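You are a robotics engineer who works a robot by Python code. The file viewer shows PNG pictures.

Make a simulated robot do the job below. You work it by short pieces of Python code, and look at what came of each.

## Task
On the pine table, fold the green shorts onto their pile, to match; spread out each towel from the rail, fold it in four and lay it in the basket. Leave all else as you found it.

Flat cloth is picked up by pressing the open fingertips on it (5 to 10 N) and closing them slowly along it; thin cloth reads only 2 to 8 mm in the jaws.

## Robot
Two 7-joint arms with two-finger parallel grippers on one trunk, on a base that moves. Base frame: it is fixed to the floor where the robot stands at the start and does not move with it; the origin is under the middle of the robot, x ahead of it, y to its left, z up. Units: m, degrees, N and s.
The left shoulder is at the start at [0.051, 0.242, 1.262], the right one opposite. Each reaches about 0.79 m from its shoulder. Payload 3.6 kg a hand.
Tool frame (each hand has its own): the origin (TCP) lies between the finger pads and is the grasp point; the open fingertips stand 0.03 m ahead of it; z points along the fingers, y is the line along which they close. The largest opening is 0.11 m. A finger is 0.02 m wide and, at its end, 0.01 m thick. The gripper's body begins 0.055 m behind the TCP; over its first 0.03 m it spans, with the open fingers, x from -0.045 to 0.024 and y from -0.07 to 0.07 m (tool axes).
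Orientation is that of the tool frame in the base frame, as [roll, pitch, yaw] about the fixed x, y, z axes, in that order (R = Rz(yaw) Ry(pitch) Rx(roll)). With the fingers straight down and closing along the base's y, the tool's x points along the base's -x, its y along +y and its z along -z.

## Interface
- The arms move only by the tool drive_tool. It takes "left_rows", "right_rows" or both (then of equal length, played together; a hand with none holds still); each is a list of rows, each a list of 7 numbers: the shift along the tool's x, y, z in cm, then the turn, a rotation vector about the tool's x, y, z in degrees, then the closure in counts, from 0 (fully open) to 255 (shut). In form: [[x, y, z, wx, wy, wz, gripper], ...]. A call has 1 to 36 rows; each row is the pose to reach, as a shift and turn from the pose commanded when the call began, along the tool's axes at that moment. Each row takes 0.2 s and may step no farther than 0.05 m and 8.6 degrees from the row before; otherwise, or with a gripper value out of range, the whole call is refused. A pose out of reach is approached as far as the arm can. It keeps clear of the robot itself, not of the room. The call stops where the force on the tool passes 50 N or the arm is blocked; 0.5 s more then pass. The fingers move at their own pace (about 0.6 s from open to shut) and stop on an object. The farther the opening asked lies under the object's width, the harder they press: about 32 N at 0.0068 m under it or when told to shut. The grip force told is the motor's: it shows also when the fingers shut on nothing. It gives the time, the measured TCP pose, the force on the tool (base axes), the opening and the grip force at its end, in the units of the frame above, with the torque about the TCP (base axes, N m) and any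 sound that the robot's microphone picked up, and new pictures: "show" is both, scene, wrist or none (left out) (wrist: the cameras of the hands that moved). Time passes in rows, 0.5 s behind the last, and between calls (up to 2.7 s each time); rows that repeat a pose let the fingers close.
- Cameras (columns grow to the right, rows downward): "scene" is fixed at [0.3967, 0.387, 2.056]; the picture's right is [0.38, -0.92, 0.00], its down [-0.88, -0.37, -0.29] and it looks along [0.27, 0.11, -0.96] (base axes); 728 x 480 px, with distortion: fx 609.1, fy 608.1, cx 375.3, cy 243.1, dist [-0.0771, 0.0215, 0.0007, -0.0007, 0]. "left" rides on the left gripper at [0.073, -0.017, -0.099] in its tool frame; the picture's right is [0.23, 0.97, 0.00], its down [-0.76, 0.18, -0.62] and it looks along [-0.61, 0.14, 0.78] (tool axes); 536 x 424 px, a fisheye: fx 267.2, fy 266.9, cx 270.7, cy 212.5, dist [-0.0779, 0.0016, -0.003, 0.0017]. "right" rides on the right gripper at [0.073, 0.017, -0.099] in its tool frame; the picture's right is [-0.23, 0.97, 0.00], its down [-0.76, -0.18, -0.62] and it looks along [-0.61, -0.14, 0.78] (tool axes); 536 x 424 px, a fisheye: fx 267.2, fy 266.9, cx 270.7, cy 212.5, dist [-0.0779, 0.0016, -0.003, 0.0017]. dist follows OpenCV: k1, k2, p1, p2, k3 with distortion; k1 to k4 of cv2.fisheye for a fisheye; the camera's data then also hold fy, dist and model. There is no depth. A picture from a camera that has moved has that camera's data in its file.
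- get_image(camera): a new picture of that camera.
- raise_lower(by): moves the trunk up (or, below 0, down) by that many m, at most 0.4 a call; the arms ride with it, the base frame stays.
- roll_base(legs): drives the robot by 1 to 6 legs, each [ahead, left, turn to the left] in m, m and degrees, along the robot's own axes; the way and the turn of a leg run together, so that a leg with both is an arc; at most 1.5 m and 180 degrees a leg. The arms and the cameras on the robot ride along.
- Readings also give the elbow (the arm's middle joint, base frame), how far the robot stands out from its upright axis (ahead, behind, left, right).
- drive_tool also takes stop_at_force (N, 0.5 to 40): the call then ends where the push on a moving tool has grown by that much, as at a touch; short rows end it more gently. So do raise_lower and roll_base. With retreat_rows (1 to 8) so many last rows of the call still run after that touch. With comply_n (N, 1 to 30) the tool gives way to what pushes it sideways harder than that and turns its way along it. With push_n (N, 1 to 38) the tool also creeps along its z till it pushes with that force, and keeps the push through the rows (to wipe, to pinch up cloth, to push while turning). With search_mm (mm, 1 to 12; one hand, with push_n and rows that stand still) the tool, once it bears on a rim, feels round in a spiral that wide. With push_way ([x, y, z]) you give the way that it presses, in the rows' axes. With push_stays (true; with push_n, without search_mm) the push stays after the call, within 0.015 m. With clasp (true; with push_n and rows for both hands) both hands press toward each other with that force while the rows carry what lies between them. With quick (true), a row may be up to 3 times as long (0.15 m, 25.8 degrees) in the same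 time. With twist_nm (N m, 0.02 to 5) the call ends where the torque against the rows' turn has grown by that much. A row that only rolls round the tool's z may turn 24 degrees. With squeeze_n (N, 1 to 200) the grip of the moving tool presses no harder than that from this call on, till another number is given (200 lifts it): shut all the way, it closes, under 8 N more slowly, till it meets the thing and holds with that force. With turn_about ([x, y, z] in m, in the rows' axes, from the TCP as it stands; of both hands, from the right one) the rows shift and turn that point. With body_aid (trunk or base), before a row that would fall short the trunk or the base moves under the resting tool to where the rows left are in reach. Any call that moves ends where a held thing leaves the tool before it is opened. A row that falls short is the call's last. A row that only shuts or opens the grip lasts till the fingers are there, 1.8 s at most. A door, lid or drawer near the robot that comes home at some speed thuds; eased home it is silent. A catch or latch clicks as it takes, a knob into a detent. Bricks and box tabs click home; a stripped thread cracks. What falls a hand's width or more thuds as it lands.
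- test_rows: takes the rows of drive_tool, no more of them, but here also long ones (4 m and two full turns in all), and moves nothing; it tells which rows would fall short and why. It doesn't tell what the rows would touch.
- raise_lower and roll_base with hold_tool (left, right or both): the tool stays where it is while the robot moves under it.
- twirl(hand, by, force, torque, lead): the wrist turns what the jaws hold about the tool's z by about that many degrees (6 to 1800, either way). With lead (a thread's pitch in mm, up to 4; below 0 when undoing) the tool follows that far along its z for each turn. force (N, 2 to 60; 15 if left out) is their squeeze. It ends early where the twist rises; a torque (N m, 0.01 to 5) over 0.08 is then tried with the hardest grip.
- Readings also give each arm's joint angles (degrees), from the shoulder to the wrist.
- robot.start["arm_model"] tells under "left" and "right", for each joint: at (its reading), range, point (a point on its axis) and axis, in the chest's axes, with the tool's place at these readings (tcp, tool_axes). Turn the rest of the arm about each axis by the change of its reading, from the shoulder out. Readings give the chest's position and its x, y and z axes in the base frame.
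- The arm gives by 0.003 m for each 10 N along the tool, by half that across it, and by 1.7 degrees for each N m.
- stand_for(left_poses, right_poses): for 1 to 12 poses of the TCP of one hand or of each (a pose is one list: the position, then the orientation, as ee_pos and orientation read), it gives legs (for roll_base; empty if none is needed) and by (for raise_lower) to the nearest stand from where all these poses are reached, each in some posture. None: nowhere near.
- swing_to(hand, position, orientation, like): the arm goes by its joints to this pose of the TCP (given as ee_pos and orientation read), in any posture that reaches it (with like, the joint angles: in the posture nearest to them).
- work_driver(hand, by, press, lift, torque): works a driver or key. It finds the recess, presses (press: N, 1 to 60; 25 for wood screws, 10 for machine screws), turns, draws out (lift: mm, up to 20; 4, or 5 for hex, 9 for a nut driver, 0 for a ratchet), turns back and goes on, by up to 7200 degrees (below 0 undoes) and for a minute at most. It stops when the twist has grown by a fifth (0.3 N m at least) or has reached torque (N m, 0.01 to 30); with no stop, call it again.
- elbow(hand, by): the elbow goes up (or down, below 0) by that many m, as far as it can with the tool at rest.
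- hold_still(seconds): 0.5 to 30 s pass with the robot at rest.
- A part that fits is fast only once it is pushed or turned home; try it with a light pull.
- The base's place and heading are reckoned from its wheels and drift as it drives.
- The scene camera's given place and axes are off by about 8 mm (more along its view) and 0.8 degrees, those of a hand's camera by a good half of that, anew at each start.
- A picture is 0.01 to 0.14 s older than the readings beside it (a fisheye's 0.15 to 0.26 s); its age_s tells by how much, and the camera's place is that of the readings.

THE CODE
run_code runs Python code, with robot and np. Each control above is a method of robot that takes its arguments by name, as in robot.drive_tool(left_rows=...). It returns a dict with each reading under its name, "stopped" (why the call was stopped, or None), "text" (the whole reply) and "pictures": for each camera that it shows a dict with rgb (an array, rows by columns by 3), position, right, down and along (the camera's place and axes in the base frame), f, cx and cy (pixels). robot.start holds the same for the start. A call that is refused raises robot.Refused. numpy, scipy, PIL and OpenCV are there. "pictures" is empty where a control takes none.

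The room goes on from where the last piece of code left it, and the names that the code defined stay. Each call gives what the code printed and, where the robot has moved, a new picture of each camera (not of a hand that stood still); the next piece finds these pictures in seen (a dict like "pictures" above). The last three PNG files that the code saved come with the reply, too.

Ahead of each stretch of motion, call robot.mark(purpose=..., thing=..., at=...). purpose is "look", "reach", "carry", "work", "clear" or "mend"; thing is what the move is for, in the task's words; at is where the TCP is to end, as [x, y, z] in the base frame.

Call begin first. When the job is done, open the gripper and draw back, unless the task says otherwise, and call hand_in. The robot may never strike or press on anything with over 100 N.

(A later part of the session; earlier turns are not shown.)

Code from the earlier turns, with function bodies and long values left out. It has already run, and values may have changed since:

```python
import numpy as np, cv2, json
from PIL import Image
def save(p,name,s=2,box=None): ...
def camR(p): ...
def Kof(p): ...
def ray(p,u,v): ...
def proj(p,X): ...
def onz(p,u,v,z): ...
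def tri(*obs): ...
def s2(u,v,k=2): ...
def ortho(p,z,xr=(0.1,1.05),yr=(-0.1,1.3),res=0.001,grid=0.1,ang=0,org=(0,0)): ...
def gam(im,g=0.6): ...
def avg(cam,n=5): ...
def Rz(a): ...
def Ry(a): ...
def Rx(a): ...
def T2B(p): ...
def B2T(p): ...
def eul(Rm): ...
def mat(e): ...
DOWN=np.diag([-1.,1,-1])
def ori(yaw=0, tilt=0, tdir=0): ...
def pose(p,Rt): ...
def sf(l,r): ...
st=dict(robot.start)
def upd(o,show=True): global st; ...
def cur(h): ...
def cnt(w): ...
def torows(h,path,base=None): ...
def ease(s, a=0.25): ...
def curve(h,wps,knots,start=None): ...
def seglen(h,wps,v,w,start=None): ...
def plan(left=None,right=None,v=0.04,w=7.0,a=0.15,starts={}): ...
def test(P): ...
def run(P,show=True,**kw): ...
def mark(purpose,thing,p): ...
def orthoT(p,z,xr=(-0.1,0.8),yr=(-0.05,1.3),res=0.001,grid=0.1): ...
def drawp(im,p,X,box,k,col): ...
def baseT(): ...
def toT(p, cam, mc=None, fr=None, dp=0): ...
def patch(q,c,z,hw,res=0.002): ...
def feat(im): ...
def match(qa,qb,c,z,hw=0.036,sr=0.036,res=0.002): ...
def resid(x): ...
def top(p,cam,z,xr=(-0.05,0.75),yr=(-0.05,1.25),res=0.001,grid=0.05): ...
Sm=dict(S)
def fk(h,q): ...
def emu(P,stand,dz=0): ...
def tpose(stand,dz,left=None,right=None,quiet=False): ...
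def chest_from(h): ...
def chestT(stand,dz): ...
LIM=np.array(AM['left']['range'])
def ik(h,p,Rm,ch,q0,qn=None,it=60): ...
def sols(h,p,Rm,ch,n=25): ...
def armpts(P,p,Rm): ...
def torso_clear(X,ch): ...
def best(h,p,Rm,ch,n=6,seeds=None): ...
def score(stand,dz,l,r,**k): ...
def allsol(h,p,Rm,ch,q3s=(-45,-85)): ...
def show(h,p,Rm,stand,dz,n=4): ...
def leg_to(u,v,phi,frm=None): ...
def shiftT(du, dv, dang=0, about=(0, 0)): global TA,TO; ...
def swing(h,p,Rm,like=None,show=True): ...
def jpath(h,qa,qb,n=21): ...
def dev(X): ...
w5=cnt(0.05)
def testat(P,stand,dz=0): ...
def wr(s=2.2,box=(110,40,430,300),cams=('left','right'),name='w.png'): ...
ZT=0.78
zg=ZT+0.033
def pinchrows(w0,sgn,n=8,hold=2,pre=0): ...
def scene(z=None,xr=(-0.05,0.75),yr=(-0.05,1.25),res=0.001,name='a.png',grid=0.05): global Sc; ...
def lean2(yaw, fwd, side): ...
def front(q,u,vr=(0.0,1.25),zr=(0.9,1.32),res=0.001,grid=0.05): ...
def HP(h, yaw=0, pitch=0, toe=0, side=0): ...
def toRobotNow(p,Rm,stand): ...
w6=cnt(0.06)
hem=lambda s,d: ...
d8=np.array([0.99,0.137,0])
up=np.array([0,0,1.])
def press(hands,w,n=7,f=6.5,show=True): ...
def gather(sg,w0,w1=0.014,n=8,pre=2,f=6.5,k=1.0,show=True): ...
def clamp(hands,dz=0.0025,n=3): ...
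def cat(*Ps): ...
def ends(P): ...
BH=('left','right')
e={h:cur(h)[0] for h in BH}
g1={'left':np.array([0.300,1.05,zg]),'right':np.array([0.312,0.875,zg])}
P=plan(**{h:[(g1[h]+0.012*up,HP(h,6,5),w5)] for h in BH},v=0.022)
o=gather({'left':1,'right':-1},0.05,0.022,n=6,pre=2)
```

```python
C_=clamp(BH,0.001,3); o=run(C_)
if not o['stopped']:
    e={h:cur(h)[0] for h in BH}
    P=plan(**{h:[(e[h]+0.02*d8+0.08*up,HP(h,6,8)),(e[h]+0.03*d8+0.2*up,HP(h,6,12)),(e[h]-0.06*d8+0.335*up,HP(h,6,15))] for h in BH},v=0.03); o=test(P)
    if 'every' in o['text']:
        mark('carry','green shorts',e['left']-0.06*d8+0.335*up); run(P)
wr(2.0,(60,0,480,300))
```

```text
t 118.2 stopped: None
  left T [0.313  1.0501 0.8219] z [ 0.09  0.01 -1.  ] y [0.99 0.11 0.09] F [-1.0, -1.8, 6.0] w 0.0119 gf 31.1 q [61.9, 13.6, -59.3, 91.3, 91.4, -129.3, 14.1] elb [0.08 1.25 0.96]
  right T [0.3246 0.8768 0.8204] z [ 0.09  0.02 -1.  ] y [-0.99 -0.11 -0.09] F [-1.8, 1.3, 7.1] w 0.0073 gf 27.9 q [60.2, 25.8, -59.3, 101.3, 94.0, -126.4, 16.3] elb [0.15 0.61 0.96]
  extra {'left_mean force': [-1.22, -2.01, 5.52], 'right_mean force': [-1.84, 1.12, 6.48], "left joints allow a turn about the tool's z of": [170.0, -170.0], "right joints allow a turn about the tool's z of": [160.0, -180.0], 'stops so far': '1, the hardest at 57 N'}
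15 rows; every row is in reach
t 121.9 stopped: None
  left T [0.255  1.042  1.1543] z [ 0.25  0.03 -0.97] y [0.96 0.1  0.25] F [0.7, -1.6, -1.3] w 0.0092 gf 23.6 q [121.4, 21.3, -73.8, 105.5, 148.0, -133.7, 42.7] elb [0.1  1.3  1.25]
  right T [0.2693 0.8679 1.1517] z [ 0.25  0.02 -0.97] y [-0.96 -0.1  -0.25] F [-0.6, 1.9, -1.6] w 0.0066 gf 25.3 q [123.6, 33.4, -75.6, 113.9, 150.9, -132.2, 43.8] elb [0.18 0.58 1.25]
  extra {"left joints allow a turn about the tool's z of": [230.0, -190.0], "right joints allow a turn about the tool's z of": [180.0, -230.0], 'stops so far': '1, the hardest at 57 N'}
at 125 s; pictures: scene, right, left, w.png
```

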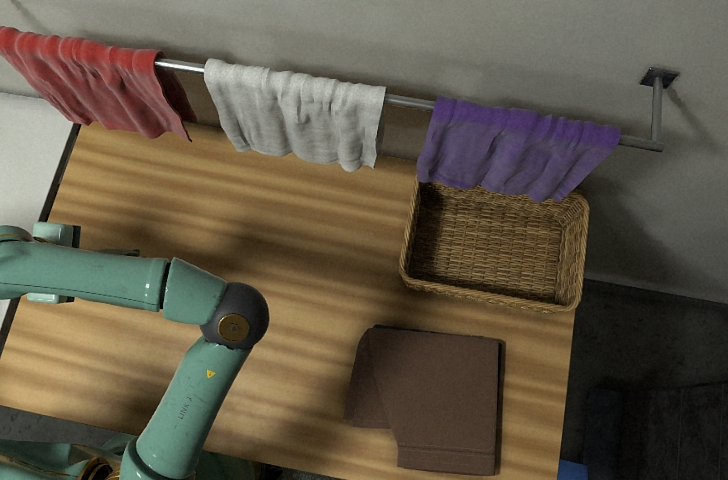

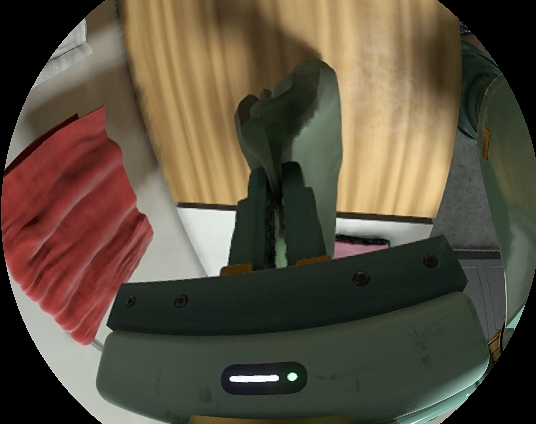

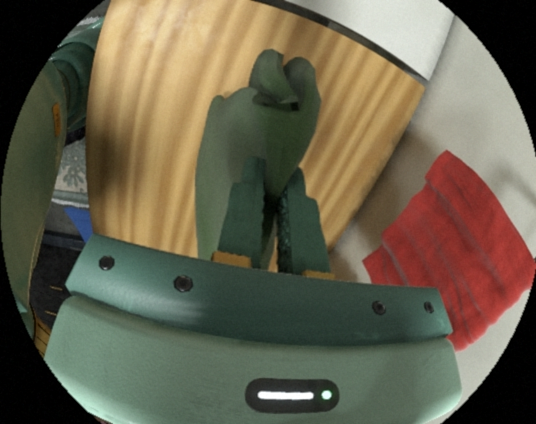

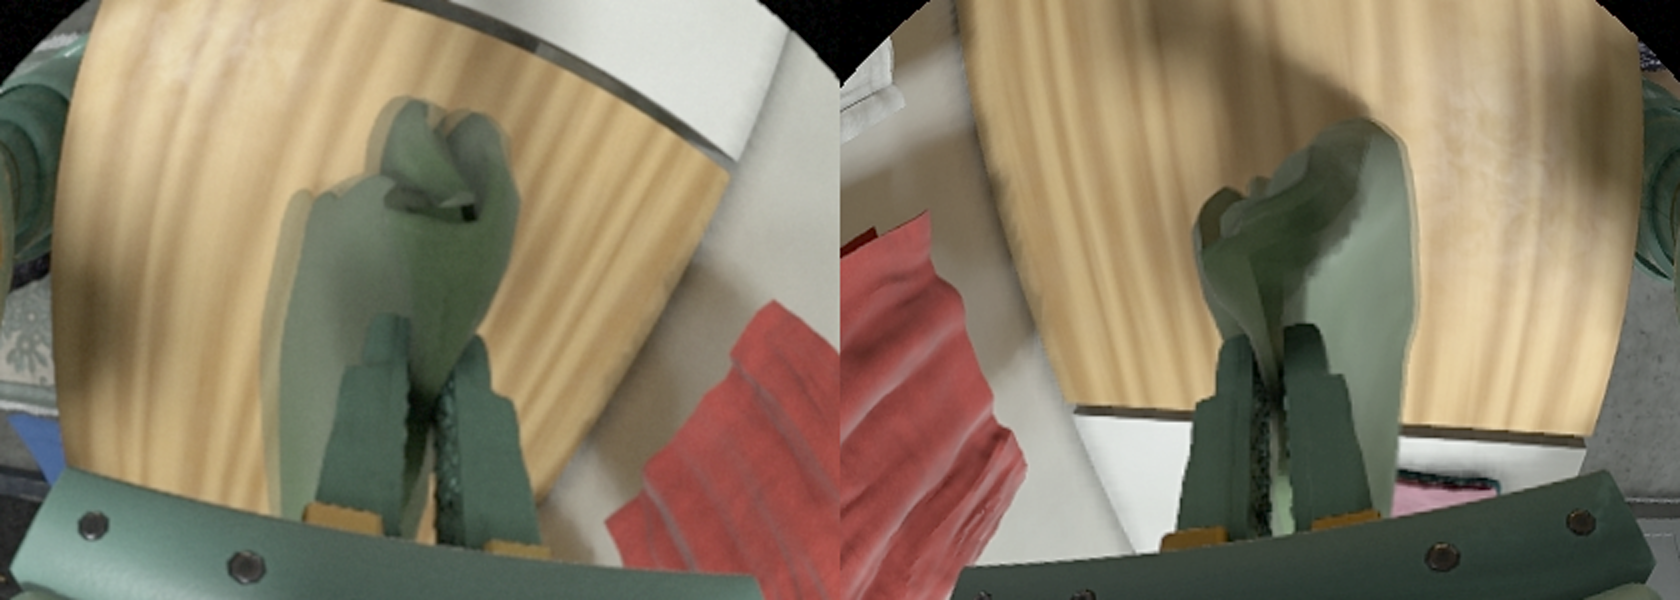

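```python
Rred1=toT(avg('right',2),'right'); Lred1=toT(avg('left',2),'left')
mark('carry','green shorts',(0.16,0.39,1.15))
o=upd(robot.roll_base(legs=[leg_to(-0.32,0.245,7.4)])); print(baseT(),st['chest position'],st['chest axes'][0])
Lb=avg('left',2); Rb=avg('right',2)
Image.fromarray(np.hstack([gam(top(p,c,ZT+0.012,(-0.05,0.5),(-0.05,0.65),0.001,0.05),0.7) for p,c in((Lb,'left'),(Rb,'right'))])).save('b.png'); wr(2.0,(60,0,480,300))
```

```text
t 129.7 stopped: None
  left T [0.1509 0.3614 1.1551] z [ 0.25  0.03 -0.97] y [0.96 0.08 0.26] F [-0.4, -0.7, -1.4] w 0.0092 gf 23.4 q [117.3, 19.6, -73.2, 98.2, 144.7, -135.5, 37.6] elb [0.01 0.61 1.23]
  right T [0.1617 0.1884 1.1533] z [ 0.25  0.02 -0.97] y [-0.96 -0.08 -0.25] F [0.1, 0.5, -1.7] w 0.0066 gf 25.3 q [119.6, 31.4, -75.4, 106.7, 147.8, -133.9, 39.0] elb [ 0.08 -0.09  1.24]
  extra {'stops so far': '1, the hardest at 57 N'}
(np.float64(-0.31473828440734763), np.float64(0.24516006571407056), np.float64(7.410048985208299)) [0.0606, 0.1842, 1.1462] [0.9295, 0.3154, -0.1913]
at 134 s; pictures: scene, right, left, b.png, w.png
```

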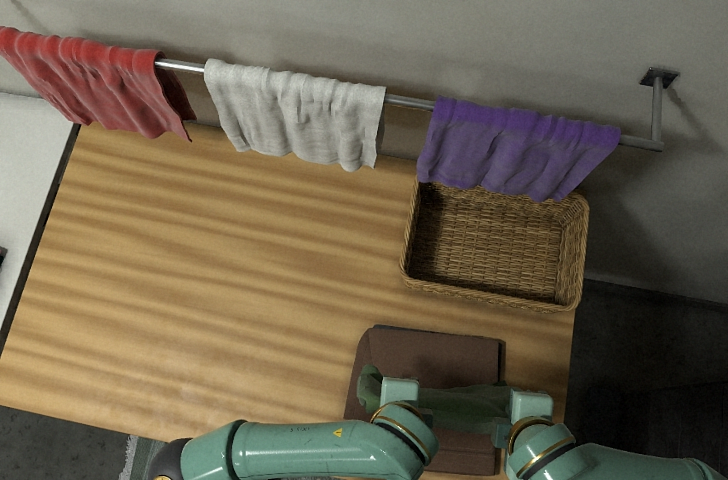

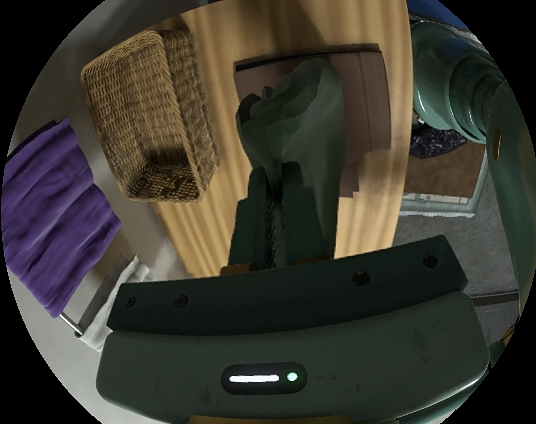

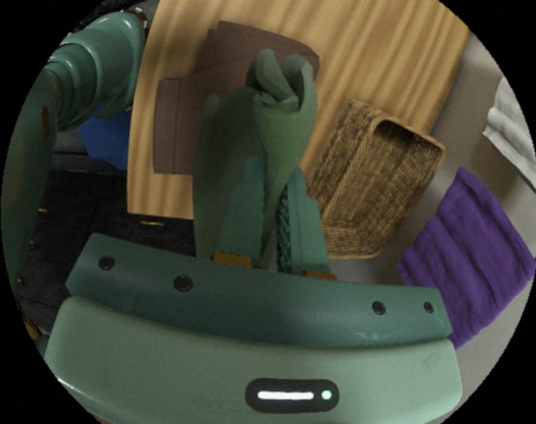

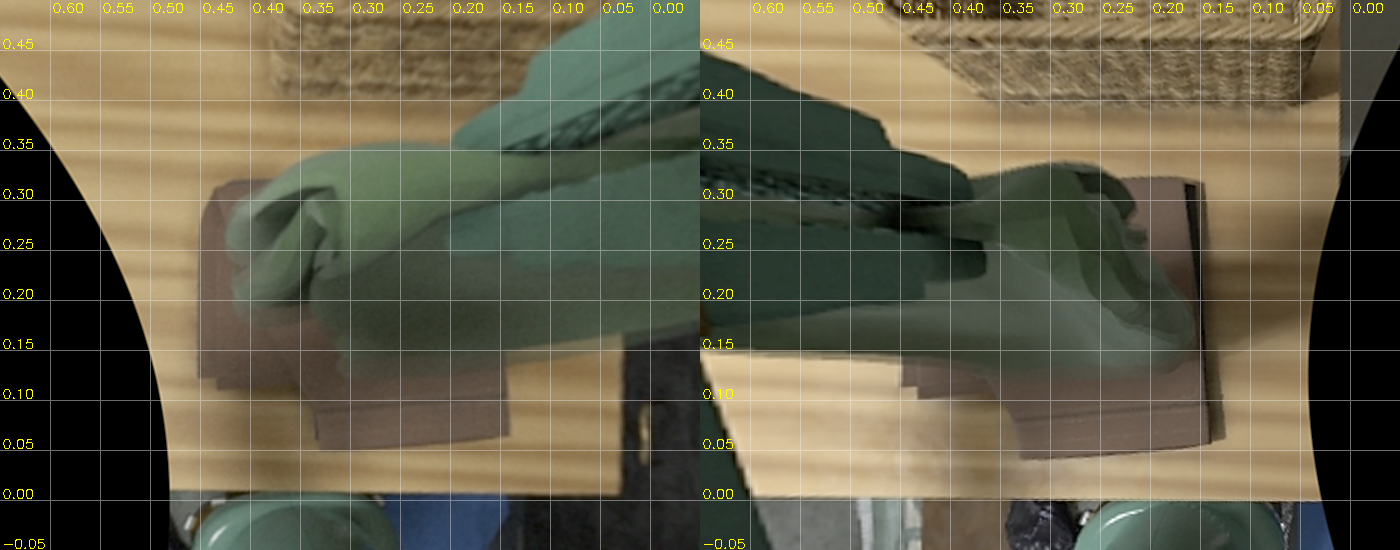

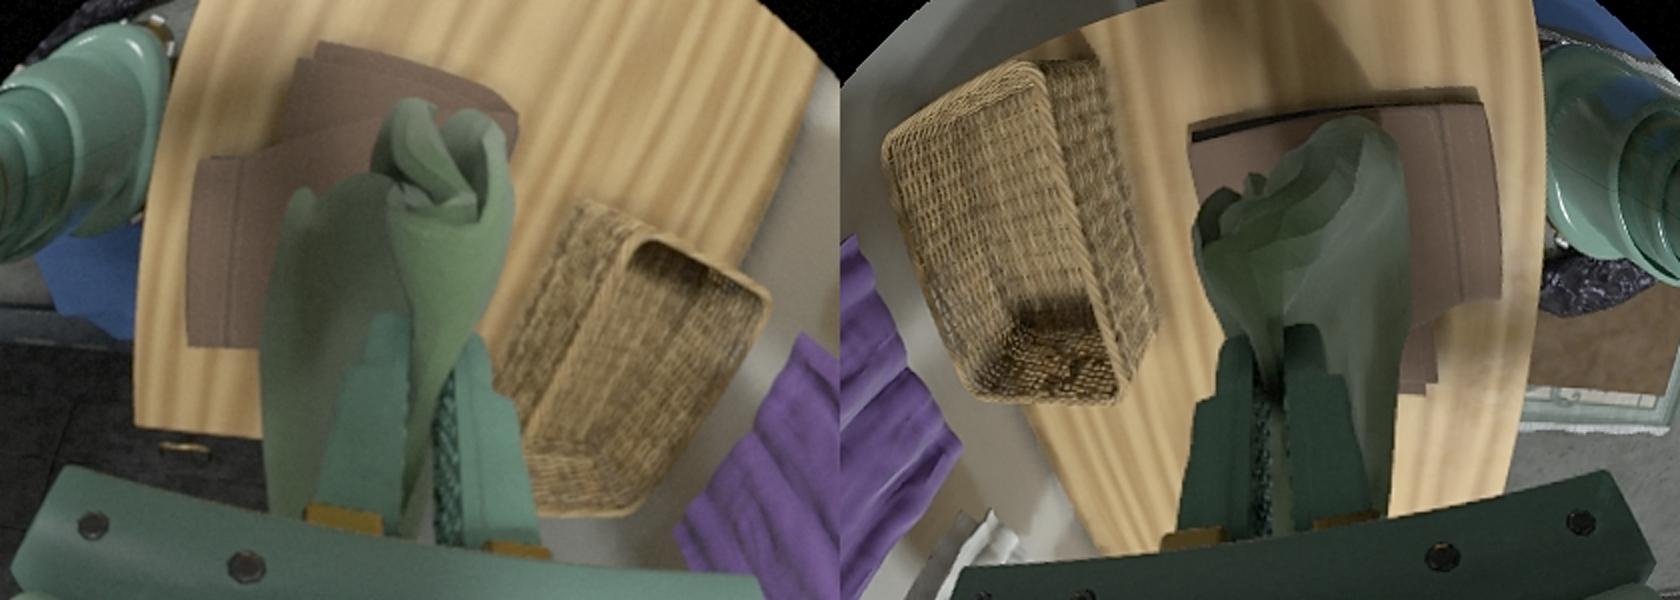

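```python
shiftT(0,0.01)
Lpur1=toT(Lb,'left'); Rpur1=toT(Rb,'right')
e5=np.array([0.996,0.09,0]); ZP=0.797+0.03
gf={'left':np.array([0.285,0.383,ZP]),'right':np.array([0.300,0.210,ZP])}
def lay(h,pts,yaw=5): return [(gf[h]-s*e5+z*up,HP(h,yaw,pt)) for s,z,pt in pts]
pts=[(0.262,0.295,12),(0.21,0.205,6),(0.11,0.11,0),(0.035,0.045,-6)]
P=plan(**{h:lay(h,pts) for h in BH},v=0.022); o=test(P)
P2=plan(**{h:lay(h,[(0,0.014,-10)]) for h in BH},starts=ends(P)); test(cat({h:P[h][::2] for h in BH},P2))
```

```text
26 rows; every row is in reach
15 rows; every row is in reach
at 134 s; pictures: scene
```

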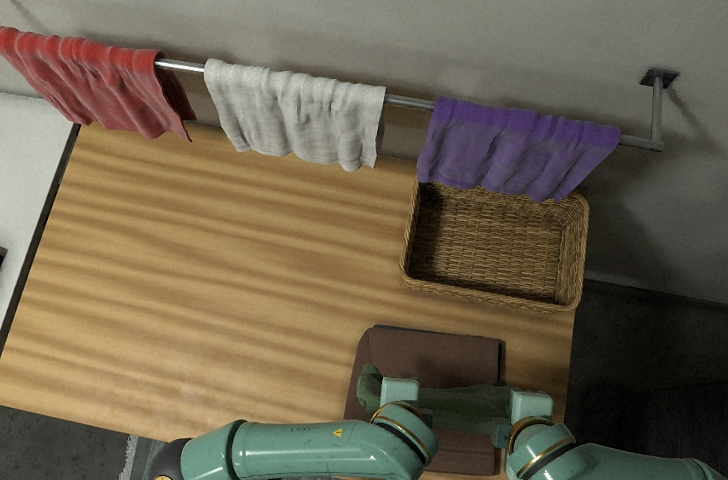

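```python
mark('carry','green shorts',gf['left']+0.014*up); run(P)
scene(ZT+0.025,(-0.05,0.45),(0.0,0.6),0.0005); wr(2.0,(0,0,536,300))
```

```text
t 140.1 stopped: None
  left T [0.2511 0.3806 0.8709] z [-0.11 -0.01 -0.99] y [ 0.99  0.09 -0.11] F [-0.3, -1.0, 0.1] w 0.0096 gf 24.4 q [81.3, 8.2, -68.7, 59.5, 111.1, -123.5, -2.6] elb [0.03 0.54 1.04]
  right T [0.2651 0.2073 0.872 ] z [-0.1  -0.01 -1.  ] y [-0.99 -0.09  0.1 ] F [-0.7, 0.6, -0.3] w 0.0066 gf 25.5 q [82.3, 16.2, -72.7, 68.0, 114.4, -120.6, 2.4] elb [ 0.1  -0.01  1.05]
  extra {"left joints allow a turn about the tool's z of": [180.0, -200.0], "right joints allow a turn about the tool's z of": [180.0, -190.0], 'stops so far': '1, the hardest at 57 N'}
at 141 s; pictures: scene, right, left, a.png
```

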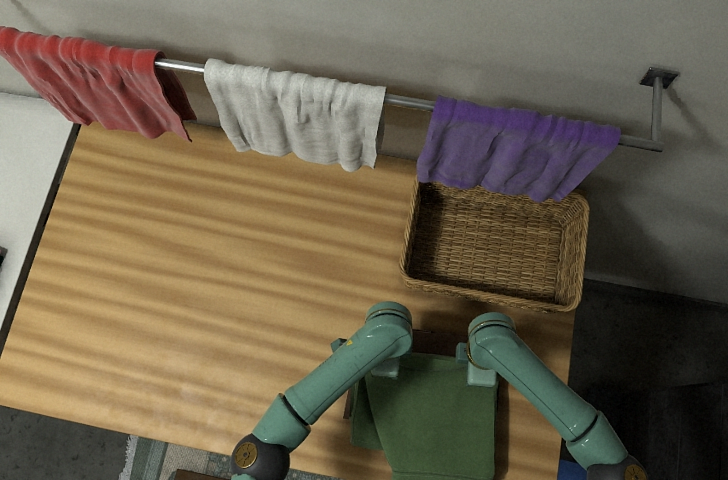

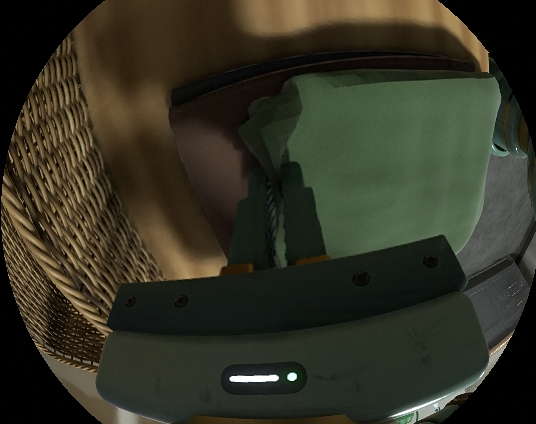

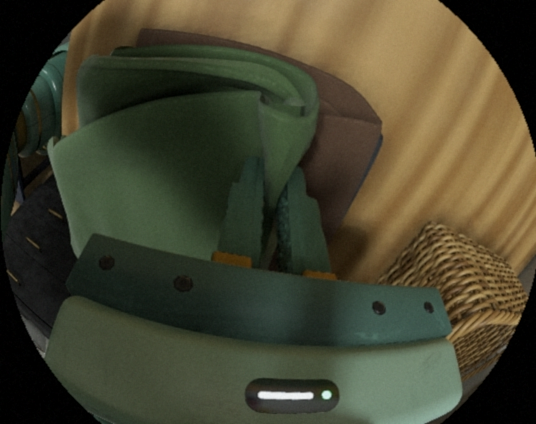

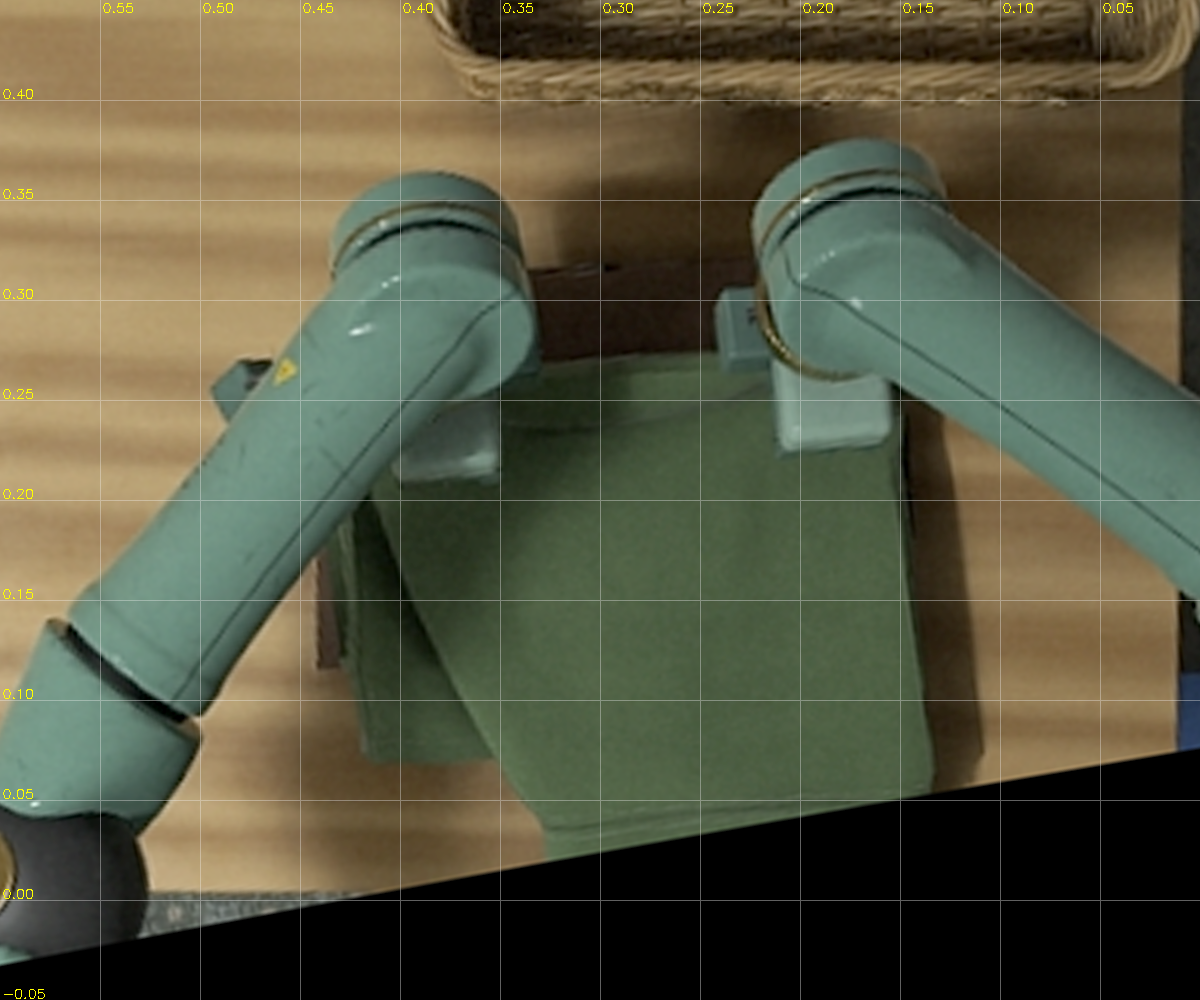

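```python
Sb=toT(Sm,'scene')
for z in(0.87,0.89,0.91):
    pass
ims=[]
for z in(0.875,0.9):
    ims.append(np.hstack([gam(ortho(q,z,(0.33,0.72),(-0.03,0.45),0.001,0.05),0.7) for q in(Sb,Lpur1,Rpur1)]))
Image.fromarray(np.vstack(ims)).save('a.png')
```

```text
at 141 s; pictures: a.png
```

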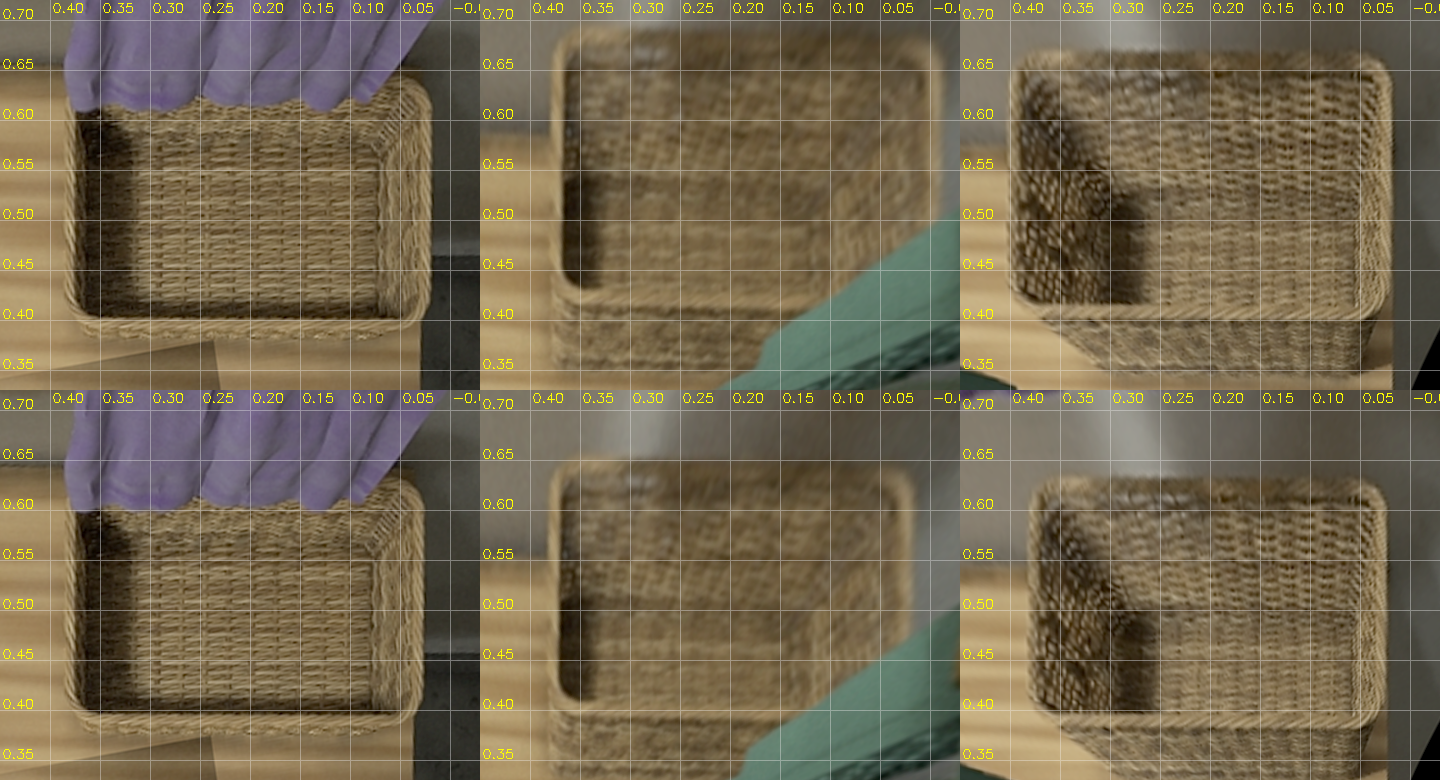

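```python
P=plan(**{h:lay(h,[(0.003,0.036,3),(-0.011,0.021,6)]) for h in BH},v=0.014); o=test(P)
mark('carry','green shorts',gf['left']+0.011*e5+0.021*up); run(P,stop_at_force=8)
scene(ZT+0.025,(-0.05,0.45),(0.0,0.6),0.0005); wr(2.0,(0,0,536,300))
```

```text
5 rows; every row is in reach
t 144.0 stopped: None
  left T [0.2946 0.3835 0.8502] z [ 0.11  0.01 -0.99] y [0.99 0.09 0.11] F [-2.5, -1.6, 3.6] w 0.0099 gf 25.2 q [78.4, 6.2, -65.7, 55.9, 90.2, -108.6, -14.0] elb [0.03 0.53 1.03]
  right T [0.3093 0.2106 0.8491] z [ 0.1   0.01 -1.  ] y [-0.99 -0.09 -0.1 ] F [-2.3, 0.4, 3.0] w 0.0069 gf 26.2 q [79.3, 14.3, -70.4, 63.5, 95.4, -107.3, -8.3] elb [ 0.1  -0.    1.03]
  extra {"left joints allow a turn about the tool's z of": [150.0, -180.0], "right joints allow a turn about the tool's z of": [180.0, -160.0], 'stops so far': '1, the hardest at 57 N'}
at 144 s; pictures: scene, right, left, a.png
```

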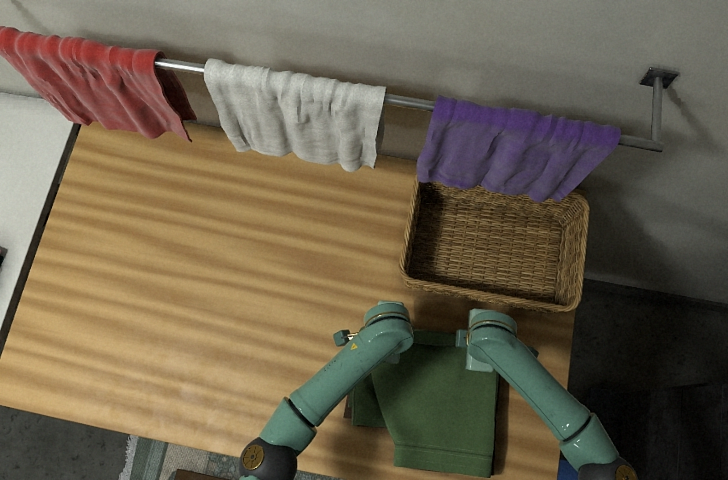

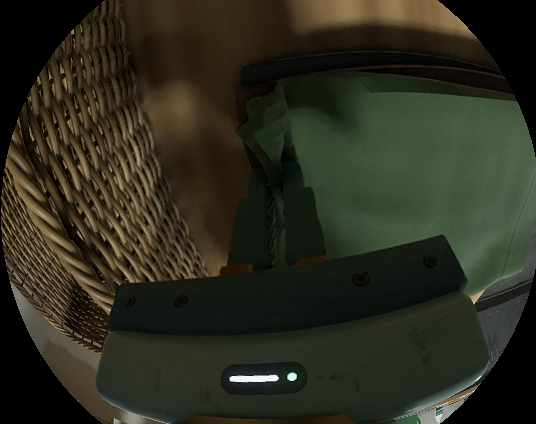

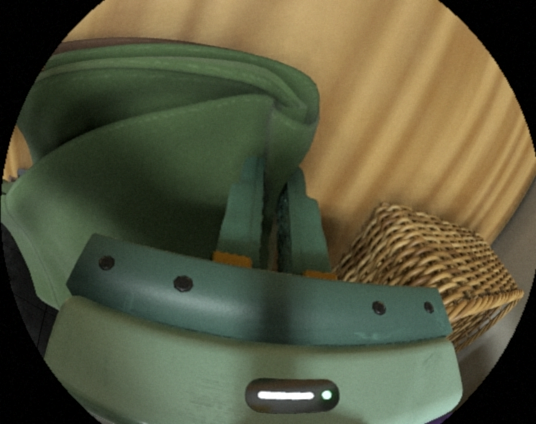

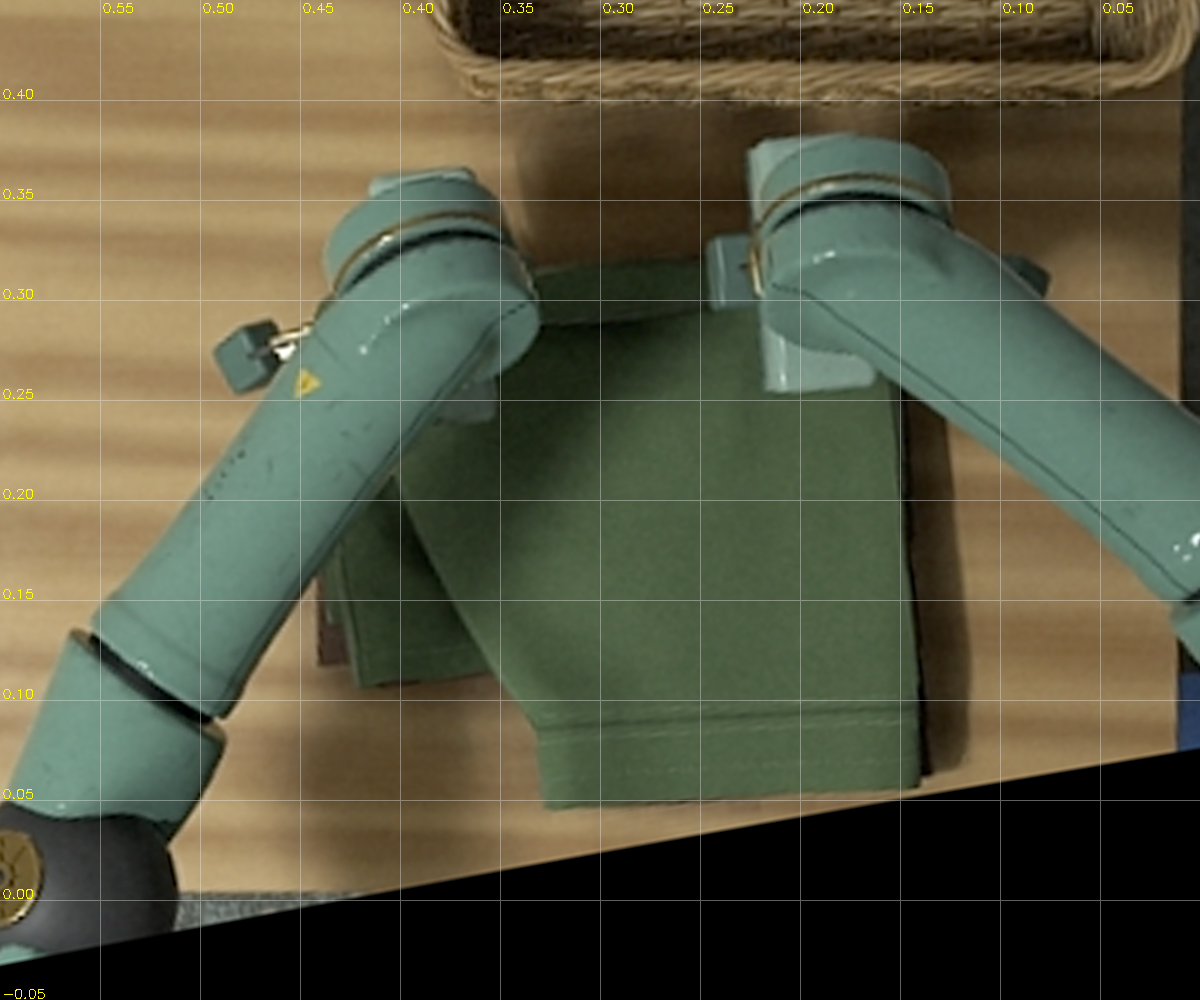

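```python
def TG(h,yaw=0,down=15,inw=45):
    # towel grip: camera up/forward; fingers turned inward by inw, then all pitched down about the hem line
    s=1 if h=='left' else -1
    return Rz(yaw)@Ry(down)@Rz(-s*inw)@Ry(-90)@Rz(180)@DOWN
print(TG('left',0,0).round(2),TG('right',0,90).round(2))
SR=(-0.205,0.24,0)
cor={'left':np.array([0.56,0.372,1.01]),'right':np.array([0.565,0.10,1.01])}
pre={h:(cor[h]-0.13*TG(h)[:,2],TG(h)) for h in BH}
for h in BH:
    print(h,[(round(m),q.round()) for m,q,tc,e in allsol(h,cor[h],TG(h),chestT(SR,-0.12),(-20,-60))][:5])
e={h:cur(h)[0] for h in BH}; sgn={'left':1,'right':-1}
P=plan(**{h:[(e[h]+0.003*up,None,cnt(0.02)),(e[h]+0.012*up,None,cnt(0.04)),(e[h]+[-0.01,0.005*sgn[h],0.07],HP(h,5,10,5),w5),(e[h]+[0.0,0.04*sgn[h],0.16],HP(h,5,35,40),w5),(*toRobotNow(*pre[h],SR),w5)] for h in BH},v=0.03,w=8); o=test(P)
print([toRobotNow(*pre[h],SR)[0] for h in BH])
```

```text
[[ 0.   -0.71  0.71]
 [-0.   -0.71 -0.71]
 [ 1.   -0.   -0.  ]] [[ 1.    0.   -0.  ]
 [ 0.   -0.71  0.71]
 [-0.   -0.71 -0.71]]
left [(42, array([ 87.,  26., -83.,  44., -22.,  32., -87.])), (38, array([ 70.,  15., -29.,  44., -94.,  50., -68.])), (33, array([ 69.,  13., -22.,  44., 107., -53., 139.])), (28, array([  68.,    5.,   -1.,   44., -124.,   63.,  -73.])), (25, array([ 68.,   2.,   7.,  44.,  84., -67., 141.]))]
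right [(43, array([ 93.,  23., -96.,  45.,  -8.,  25., -88.])), (36, array([ 72.,  13., -34.,  45., -98.,  45., -60.])), (28, array([ 71.,  11., -25.,  45.,  98., -49., 144.])), (25, array([  69.,    2.,   -3.,   45., -130.,   60.,  -68.])), (22, array([ 69.,  -1.,   5.,  45.,  77., -63., 144.]))]
23 rows; every row is in reach
[array([0.3269, 0.5443, 1.0338]), array([0.3907, 0.0929, 1.0338])]
at 144 s; pictures: scene
```

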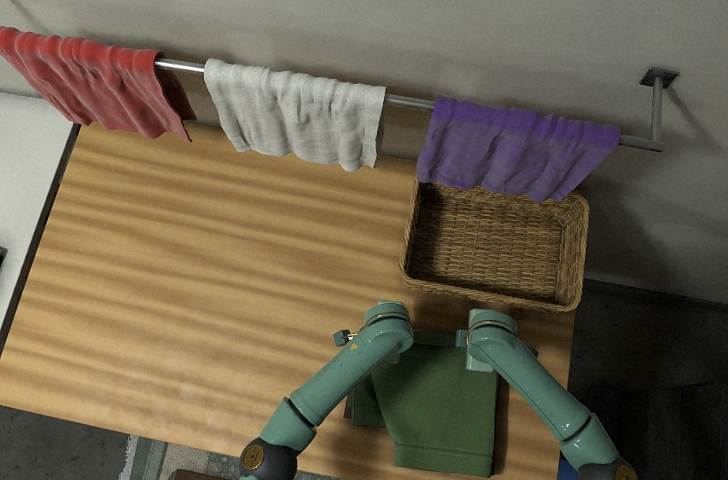

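```python
def track(h,path,ch,q0,verbose=0):
    q=np.array(q0,float); Q=[];E=[];TC=[]
    for p,Rm,*_ in path:
        q,e,Pj=ik(h,p,Rm,ch,q,it=25); Q.append(q);E.append(e);TC.append(torso_clear(armpts(Pj,p,Rm),ch))
    Q=np.array(Q)
    if verbose: print(Q[::verbose].round().astype(int))
    return Q,np.array(E),np.array(TC)
ch=chest_from('right')
for h in BH:
    Q,E,TC=track(h,P[h],ch,st[h+'_joint angles'],3); print(Q[-1].round(),E.max())
def layposes(psi,c0,s,hh,down,inw,half=0.125):
    f=Rz(psi)@[1,0,0]; l=Rz(psi)@[0,1,0]
    return {h:(np.r_[c0,zg+hh]+s*f+sgn[h]*half*l,TG(h,psi,down,inw)) for h in BH}
for psi,phi,vb in((85,45,0.5),(85,40,0.52),(80,40,0.52),(80,45,0.48)):
    stand=(-0.21,vb,phi); chh=chestT(stand,-0.12); print(psi,stand)
    for s,hh,dn,inw in((0.47,0.47,25,15),(0.24,0.24,60,15),(0,0.01,90,15)):
        Lp=layposes(psi,(0.23,0.6),s,hh,dn,inw)
        for h in BH:
            print('  ',s,h,Lp[h][0].round(2),[(round(m),q.round().astype(int).tolist(),round(float(tc),2)) for m,q,tc,e in allsol(h,*Lp[h],chh,(-40,-80))][:3])
```

```text
[[  78    6  -66   56   90 -109  -14]
 [  81   10  -65   66   95 -116   -9]
 [  85   16  -64   81   93 -119  -17]
 [  84   23  -62   92   82 -113  -38]
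 [  78   32  -59  102   66  -93  -64]
 [  72   42  -56  104   57  -64  -95]
 [  73   50  -61   97   70  -31 -140]
 [  50   26   -9   87   94  -65 -171]]
[  50.   18.   -0.   86.   92.  -76. -171.] 0.08397238644896426
[[  79   14  -70   64   95 -107   -8]
 [  83   18  -70   73  100 -113   -4]
 [  87   24  -70   88   97 -118  -11]
 [  86   31  -66  100   86 -113  -30]
 [  79   40  -62  109   67  -92  -58]
 [  74   49  -59  109   56  -61  -90]
 [  77   55  -67   98   70  -26 -138]
 [  50   22   -3   85   93  -72 -171]]
[  51.   15.    5.   84.   91.  -81. -171.] 0.08924838811118817
85 (-0.21, 0.5, 45)
   0.47 left [0.15 1.08 1.28] [(42, [110, 21, -65, 81, 71, -122, -68], 0.14), (12, [102, 17, -52, 81, 152, 128, 16], 0.13), (9, [86, -14, -5, 81, 106, 120, -17], 0.08)]
   0.47 right [0.4  1.06 1.28] []
   0.24 left [0.13 0.85 1.05] [(33, [127, 15, -106, 111, 108, -97, -18], 0.11), (33, [128, 15, -107, 111, -129, 95, 104], 0.11), (13, [92, 14, -70, 111, 117, -151, 1], 0.13)]
   0.24 right [0.38 0.83 1.05] [(52, [97, 30, -69, 64, -112, 95, -40], 0.16), (30, [121, 29, -117, 64, -64, 70, -41], 0.15), (23, [86, 23, -43, 64, -141, 114, -49], 0.15)]
   0 left [0.11 0.61 0.82] [(20, [57, -3, -84, 107, 78, -119, -2], 0.06), (18, [85, -5, -105, 107, 82, -88, 4], 0.06), (15, [38, -7, -70, 107, 149, 135, 69], 0.03)]
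   0 right [0.35 0.59 0.82] [(41, [72, 58, -75, 93, -123, 102, -38], 0.19), (20, [53, 52, -47, 93, -144, 120, -49], 0.18), (19, [65, 56, -65, 93, 119, -107, -153], 0.19)]
85 (-0.21, 0.52, 40)
   0.47 left [0.15 1.08 1.28] [(28, [106, 26, -59, 89, 76, -136, -61], 0.15), (17, [103, 24, -54, 89, 147, 139, 12], 0.15), (12, [84, -11, -5, 89, 99, 128, -25], 0.08)]
   0.47 right [0.4  1.06 1.28] []
   0.24 left [0.13 0.85 1.05] [(28, [129, 18, -107, 116, -130, 99, 108], 0.11), (28, [127, 19, -106, 116, 111, -101, -11], 0.11), (10, [95, 18, -73, 116, 124, -154, 11], 0.11)]
   0.24 right [0.38 0.83 1.05] [(47, [98, 24, -70, 60, -111, 96, -43], 0.15), (29, [120, 23, -118, 60, -60, 71, -45], 0.13), (24, [87, 18, -45, 60, -140, 113, -52], 0.14)]
   0 left [0.11 0.61 0.82] [(21, [56, -2, -84, 109, 78, -122, 5], 0.06), (18, [87, -5, -108, 109, 82, -88, 12], 0.06), (17, [37, -6, -70, 109, 146, 138, 71], 0.03)]
   0 right [0.35 0.59 0.82] [(40, [74, 52, -77, 90, -124, 103, -41], 0.19), (18, [58, 47, -51, 90, -146, 121, -52], 0.18), (17, [70, 51, -71, 90, 119, -107, -155], 0.19)]
80 (-0.21, 0.52, 40)
   0.47 left [0.19 1.08 1.28] [(45, [110, 23, -65, 80, 70, -119, -71], 0.14), (12, [86, -11, -5, 80, 10, -119, -117], 0.08), (11, [86, -12, -4, 80, 109, 118, -17], 0.08)]
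   0.47 right [0.43 1.04 1.28] []
   0.24 left [0.15 0.86 1.05] [(32, [126, 19, -105, 112, 107, -98, -20], 0.12), (32, [127, 18, -107, 112, -130, 95, 102], 0.12), (32, [107, 21, -85, 112, 109, -124, -13], 0.13)]
   0.24 right [0.39 0.81 1.05] [(50, [98, 27, -70, 61, -112, 94, -39], 0.15), (31, [120, 26, -116, 61, -64, 70, -40], 0.14), (22, [87, 20, -44, 61, -142, 112, -48], 0.15)]
   0 left [0.11 0.62 0.82] [(24, [57, 1, -83, 110, 78, -119, -3], 0.06), (21, [85, -2, -105, 110, 82, -88, 3], 0.06), (18, [95, -5, -113, 110, -141, 76, 143], 0.06)]
   0 right [0.35 0.58 0.82] [(40, [73, 55, -76, 93, -124, 101, -36], 0.19), (22, [66, 53, -66, 93, 118, -108, -150], 0.19), (19, [55, 49, -48, 93, -145, 121, -47], 0.18)]
80 (-0.21, 0.48, 45)
   0.47 left [0.19 1.08 1.28] [(42, [128, 19, -98, 67, 80, -88, -76], 0.12), (41, [113, 18, -70, 67, 66, -103, -82], 0.13), (13, [91, -10, -9, 67, 13, -108, -117], 0.09)]
   0.47 right [0.43 1.04 1.28] []
   0.24 left [0.15 0.86 1.05] [(39, [125, 17, -107, 105, 104, -91, -31], 0.12), (34, [125, 17, -107, 105, -130, 91, 95], 0.12), (21, [88, 14, -65, 105, 105, -143, -19], 0.13)]
   0.24 right [0.39 0.81 1.05] [(51, [98, 29, -70, 60, -113, 94, -37], 0.16), (36, [117, 29, -111, 60, -71, 72, -36], 0.15), (21, [87, 22, -43, 60, -143, 111, -47], 0.15)]
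   0 left [0.11 0.62 0.82] [(25, [59, 2, -82, 108, 79, -114, -12], 0.08), (23, [86, 0, -105, 108, 82, -84, -6], 0.08), (20, [95, -3, -113, 108, -138, 73, 135], 0.08)]
   0 right [0.35 0.58 0.82] [(41, [71, 57, -74, 93, -123, 100, -32], 0.19), (25, [62, 55, -61, 93, 117, -108, -147], 0.19), (19, [53, 50, -46, 93, -145, 120, -44], 0.18)]
at 144 s; pictures: none, as the robot has not moved
```

```python
def sh(h,p,Rm,stand,dz=-0.12,n=3,sign=None):
    s=[(round(m),q.round().astype(int).tolist(),round(float(tc),2)) for m,q,tc,e in allsol(h,np.array(p,float),Rm,chestT(stand,dz),(-40,-80,-110)) if sign is None or q[5]*sign>0]
    print('  ',h,np.round(p,2),s[:n])
SF=(-0.24,0.85,0)
print('fold1 camera inward, q6>0')
for u,z,pt in((0.11,zg,4),(0.25,zg+0.13,0),(0.38,zg,-10)):
    for h in BH: sh(h,(u,0.835+sgn[h]*0.215,z),HP(h,0,pt,180),SF,sign=1)
print('fold2 right hand, camera far, q6>0')
for v,z,sd_ in((0.61,zg,4),(0.83,zg+0.22,0),(1.06,zg,-15)):
    sh('right',(0.32,v,z),Rx(sd_)@ori(180),SF,sign=1)
print('fold2 left hand')
for v,z,sd_ in((1.06,zg,-4),(0.83,zg+0.22,0),(0.61,zg,15)):
    sh('left',(0.32,v,z),Rx(sd_)@ori(180),SF,sign=1)
print('basket')
for v,z in((0.33,1.08),(0.09,0.85)):
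    sh('right',(0.51,v,z),ori(180,20),(-0.2,0.45,0),sign=1); sh('left',(0.51,0.42-v,z),ori(180,20),(-0.2,0.15,0),sign=1)
print('lay')
for s,hh,dn,inw in((0.36,0.47,35,35),(0.18,0.26,60,30),(0,0.01,90,25)):
    Lp=layposes(88,(0.23,0.72),s,hh,dn,inw)
    for h in BH: sh(h,*Lp[h],(-0.2,0.64,45),sign=1)
```

```text
fold1 camera inward, q6>0
   left [0.11 1.05 0.81] [(14, [93, 55, -116, 130, -141, 79, -30], 0.18), (13, [69, 57, -88, 130, -151, 95, -44], 0.18), (3, [20, 36, -29, 130, 161, 144, -100], 0.13)]
   right [0.11 0.62 0.81] [(13, [96, 51, -117, 131, -142, 84, -27], 0.17), (1, [55, 53, -71, 131, -163, 114, -55], 0.17), (1, [22, 32, -30, 131, 141, 163, -116], 0.13)]
   left [0.25 1.05 0.94] [(41, [106, 46, -102, 103, -116, 96, -64], 0.18), (16, [78, 43, -64, 103, -148, 128, -82], 0.18)]
   right [0.25 0.62 0.94] [(41, [109, 43, -103, 103, -117, 100, -61], 0.18), (14, [82, 41, -67, 103, -150, 131, -80], 0.18)]
   left [0.38 1.05 0.81] [(9, [83, 3, -68, 11, -144, 105, -117], 0.11), (9, [87, 3, -105, 11, -105, 100, -114], 0.11), (9, [80, -3, 8, 11, 137, 111, -125], 0.11)]
   right [0.38 0.62 0.81] [(22, [90, 8, -107, 24, -107, 100, -105], 0.12), (18, [75, -5, 6, 24, 129, 122, -130], 0.1), (17, [82, 8, -71, 25, -147, 111, -110], 0.12)]
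fold2 right hand, camera far, q6>0
   right [0.32 0.61 0.81] [(34, [82, 35, -86, 77, -130, 94, 14], 0.17), (31, [99, 32, -116, 77, -102, 73, 22], 0.16), (15, [48, 5, -9, 77, 132, 149, -51], 0.1)]
   right [0.32 0.83 1.03] [(24, [111, 1, -95, 58, -117, 114, 19], 0.09), (1, [96, -2, -66, 58, -163, 141, 1], 0.09), (1, [89, -6, -50, 58, 163, 162, -20], 0.09)]
   right [0.32 1.06 0.81] []
fold2 left hand
   left [0.32 1.06 0.81] [(36, [79, 36, -83, 74, -128, 91, 11], 0.17), (20, [47, 4, -6, 74, 137, 144, -50], 0.09), (14, [106, 28, -133, 74, -81, 59, 18], 0.16)]
   left [0.32 0.83 1.03] [(27, [110, 4, -92, 61, -117, 113, 20], 0.1), (1, [94, 0, -63, 61, -163, 141, 1], 0.1), (1, [87, -4, -48, 61, 163, 162, -21], 0.09)]
   left [0.32 0.61 0.81] []
basket
   right [0.51 0.33 1.08] [(9, [111, -9, -92, 11, -122, 98, -10], 0.07), (7, [106, -16, 21, 11, 121, 105, -21], 0.07), (2, [108, -10, -55, 11, -162, 103, -13], 0.07)]
   left [0.51 0.09 1.08] []
   right [0.51 0.09 0.85] [(32, [86, 26, -79, 34, -127, 74, -11], 0.15), (20, [99, 23, -127, 35, -79, 58, -7], 0.15), (1, [72, 11, -5, 34, 163, 92, -34], 0.13)]
   left [0.51 0.33 0.85] [(33, [86, 13, -84, 35, -127, 72, 5], 0.13), (33, [94, 12, -111, 35, -99, 62, 8], 0.13), (14, [71, -9, 15, 35, 138, 90, -28], 0.09)]
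lay
   left [0.12 1.08 1.28] [(17, [153, 31, -110, 110, -131, 85, 83], 0.11), (1, [104, 23, -50, 110, 163, 145, 25], 0.11), (1, [123, 32, -74, 110, -163, 118, 56], 0.11)]
   right [0.37 1.08 1.28] []
   left [0.11 0.9  1.07] [(17, [132, 12, -101, 127, -137, 97, 125], 0.03), (1, [92, 9, -70, 127, 157, 163, 60], 0.03), (1, [110, 13, -84, 127, -163, 127, 100], 0.03)]
   right [0.36 0.9  1.07] [(63, [100, 42, -75, 72, -91, 101, -50], 0.18), (37, [83, 33, -40, 72, -127, 126, -57], 0.17), (26, [125, 39, -121, 72, -52, 82, -57], 0.16)]
   left [0.11 0.72 0.82] [(17, [30, -6, -73, 113, 142, 126, 78], 0.0), (1, [86, -8, -111, 113, -163, 88, 150], 0.01), (1, [50, -3, -87, 113, 163, 117, 104], 0.01)]
   right [0.35 0.72 0.82] [(53, [84, 59, -94, 89, -103, 95, -45], 0.2), (28, [53, 52, -47, 89, -136, 123, -57], 0.19), (15, [109, 53, -132, 89, -78, 76, -45], 0.19)]
at 144 s; pictures: none, as the robot has not moved
```

```python
def TG(h,yaw=0,down=20,inw=45,tw=0):
    # towel grip, camera below/near; fingers turned inward by inw, pitched down about the hem line; tw twists about the vertical
    s=1 if h=='left' else -1
    return Rz(yaw+tw)@Ry(down)@Rz(-s*inw)@Ry(-90)@DOWN
def RG(h,pitch=20,inw=45):
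    # rail grip: closing line level
    s=1 if h=='left' else -1
    return Rz(-s*inw)@Ry(pitch-90)@DOWN
for pt in(15,25,35):
    for h in BH: sh(h,cor[h],RG(h,pt),SR,sign=-1)
def sc1(h,p,Rm,chh):
    b=-9
    for q0 in([70,20,-60,80,90,-100,40],[100,20,-85,80,100,-90,80]):
        q,e,Pj=ik(h,p,Rm,chh,q0,it=35)
        if e<0.002 and q[5]<0: b=max(b,min(np.min(np.minimum(q-LIM[:,0],LIM[:,1]-q))/15,torso_clear(armpts(Pj,p,Rm),chh)/0.045))
    return b
def lp(psi,c,hh,down,inw,twl,half=0.125):
    l=Rz(psi)@[0,1,0]
    return {h:(np.r_[c,zg+hh]+sgn[h]*half*l,TG(h,psi,down,inw[h],twl if h=='left' else 0)) for h in BH}
for psi,phi in((88,45),(88,55),(88,65),(78,45),(78,55)):
    chh=chestT((-0.21,0,phi),-0.12); f=(Rz(psi)@[1,0,0])[:2]; c0=np.array([0.23 if psi>85 else 0.17,0.0])
    en=[round(min(sc1(h,*x,chh) for h,x in lp(psi,c0+s*f,0.01,90,{'left':25,'right':10},-40).items()),1) for s in np.arange(0.05,0.31,0.05)]
    s_=[round(min(sc1(h,*x,chh) for h,x in lp(psi,c0+s*f,0.47,30,{'left':30,'right':0},-15).items()),1) for s in np.arange(0.4,0.71,0.05)]
    print(psi,phi,'end .05..',list(map(float,en)),'start .4..',list(map(float,s_)))
```

```text
left [0.56 0.37 1.01] [(40, [72, 17, -34, 46, 108, -49, -45], 0.14), (31, [69, 8, -9, 46, 89, -61, -43], 0.12), (24, [101, 24, -121, 46, -140, -32, -98], 0.15)]
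   right [0.56 0.1  1.01] [(40, [82, 21, -64, 47, 124, -33, -46], 0.15), (38, [74, 15, -38, 47, 100, -46, -39], 0.13), (28, [70, 5, -12, 47, 82, -58, -38], 0.12)]
   left [0.56 0.37 1.01] [(39, [76, 16, -33, 44, 97, -58, -31], 0.14), (37, [86, 23, -69, 44, 127, -43, -39], 0.15), (15, [107, 20, -132, 44, -149, -33, -80], 0.14)]
   right [0.56 0.1  1.01] [(35, [92, 21, -82, 44, 129, -36, -35], 0.14), (35, [78, 12, -36, 44, 90, -57, -26], 0.13), (10, [110, 14, -137, 44, -148, -29, -78], 0.13)]
   left [0.56 0.37 1.01] [(36, [81, 13, -33, 38, 91, -68, -24], 0.13), (29, [95, 20, -86, 38, 135, -49, -33], 0.14), (6, [110, 14, -141, 38, -156, -41, -61], 0.13)]
   right [0.56 0.1  1.01] [(34, [91, 15, -68, 36, 111, -54, -22], 0.13), (32, [84, 9, -35, 36, 85, -67, -20], 0.12), (24, [100, 16, -99, 37, 140, -44, -30], 0.13)]
88 45 end .05.. [1.2, 1.8, 2.3, 2.4, 2.6, 2.5] start .4.. [1.8, 2.1, -9.0, -9.0, -9.0, -9.0, -9.0]
88 55 end .05.. [0.8, 1.2, 1.6, 1.9, 2.2, 2.4] start .4.. [1.6, 2.6, 2.8, -9.0, -9.0, -9.0, -9.0]
88 65 end .05.. [0.3, 0.6, 0.9, 1.2, 1.4, 1.5] start .4.. [1.4, 2.2, 2.3, 2.2, -9.0, -9.0, -9.0]
78 45 end .05.. [0.8, 1.7, 2.0, 2.3, 2.7, 3.1] start .4.. [2.1, 2.6, 1.4, -9.0, -9.0, -9.0, -9.0]
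78 55 end .05.. [0.7, 1.6, 2.0, 2.2, 2.4, 2.4] start .4.. [2.3, 3.0, 3.0, 1.6, -9.0, -9.0, -9.0]
at 144 s; pictures: none, as the robot has not moved
```

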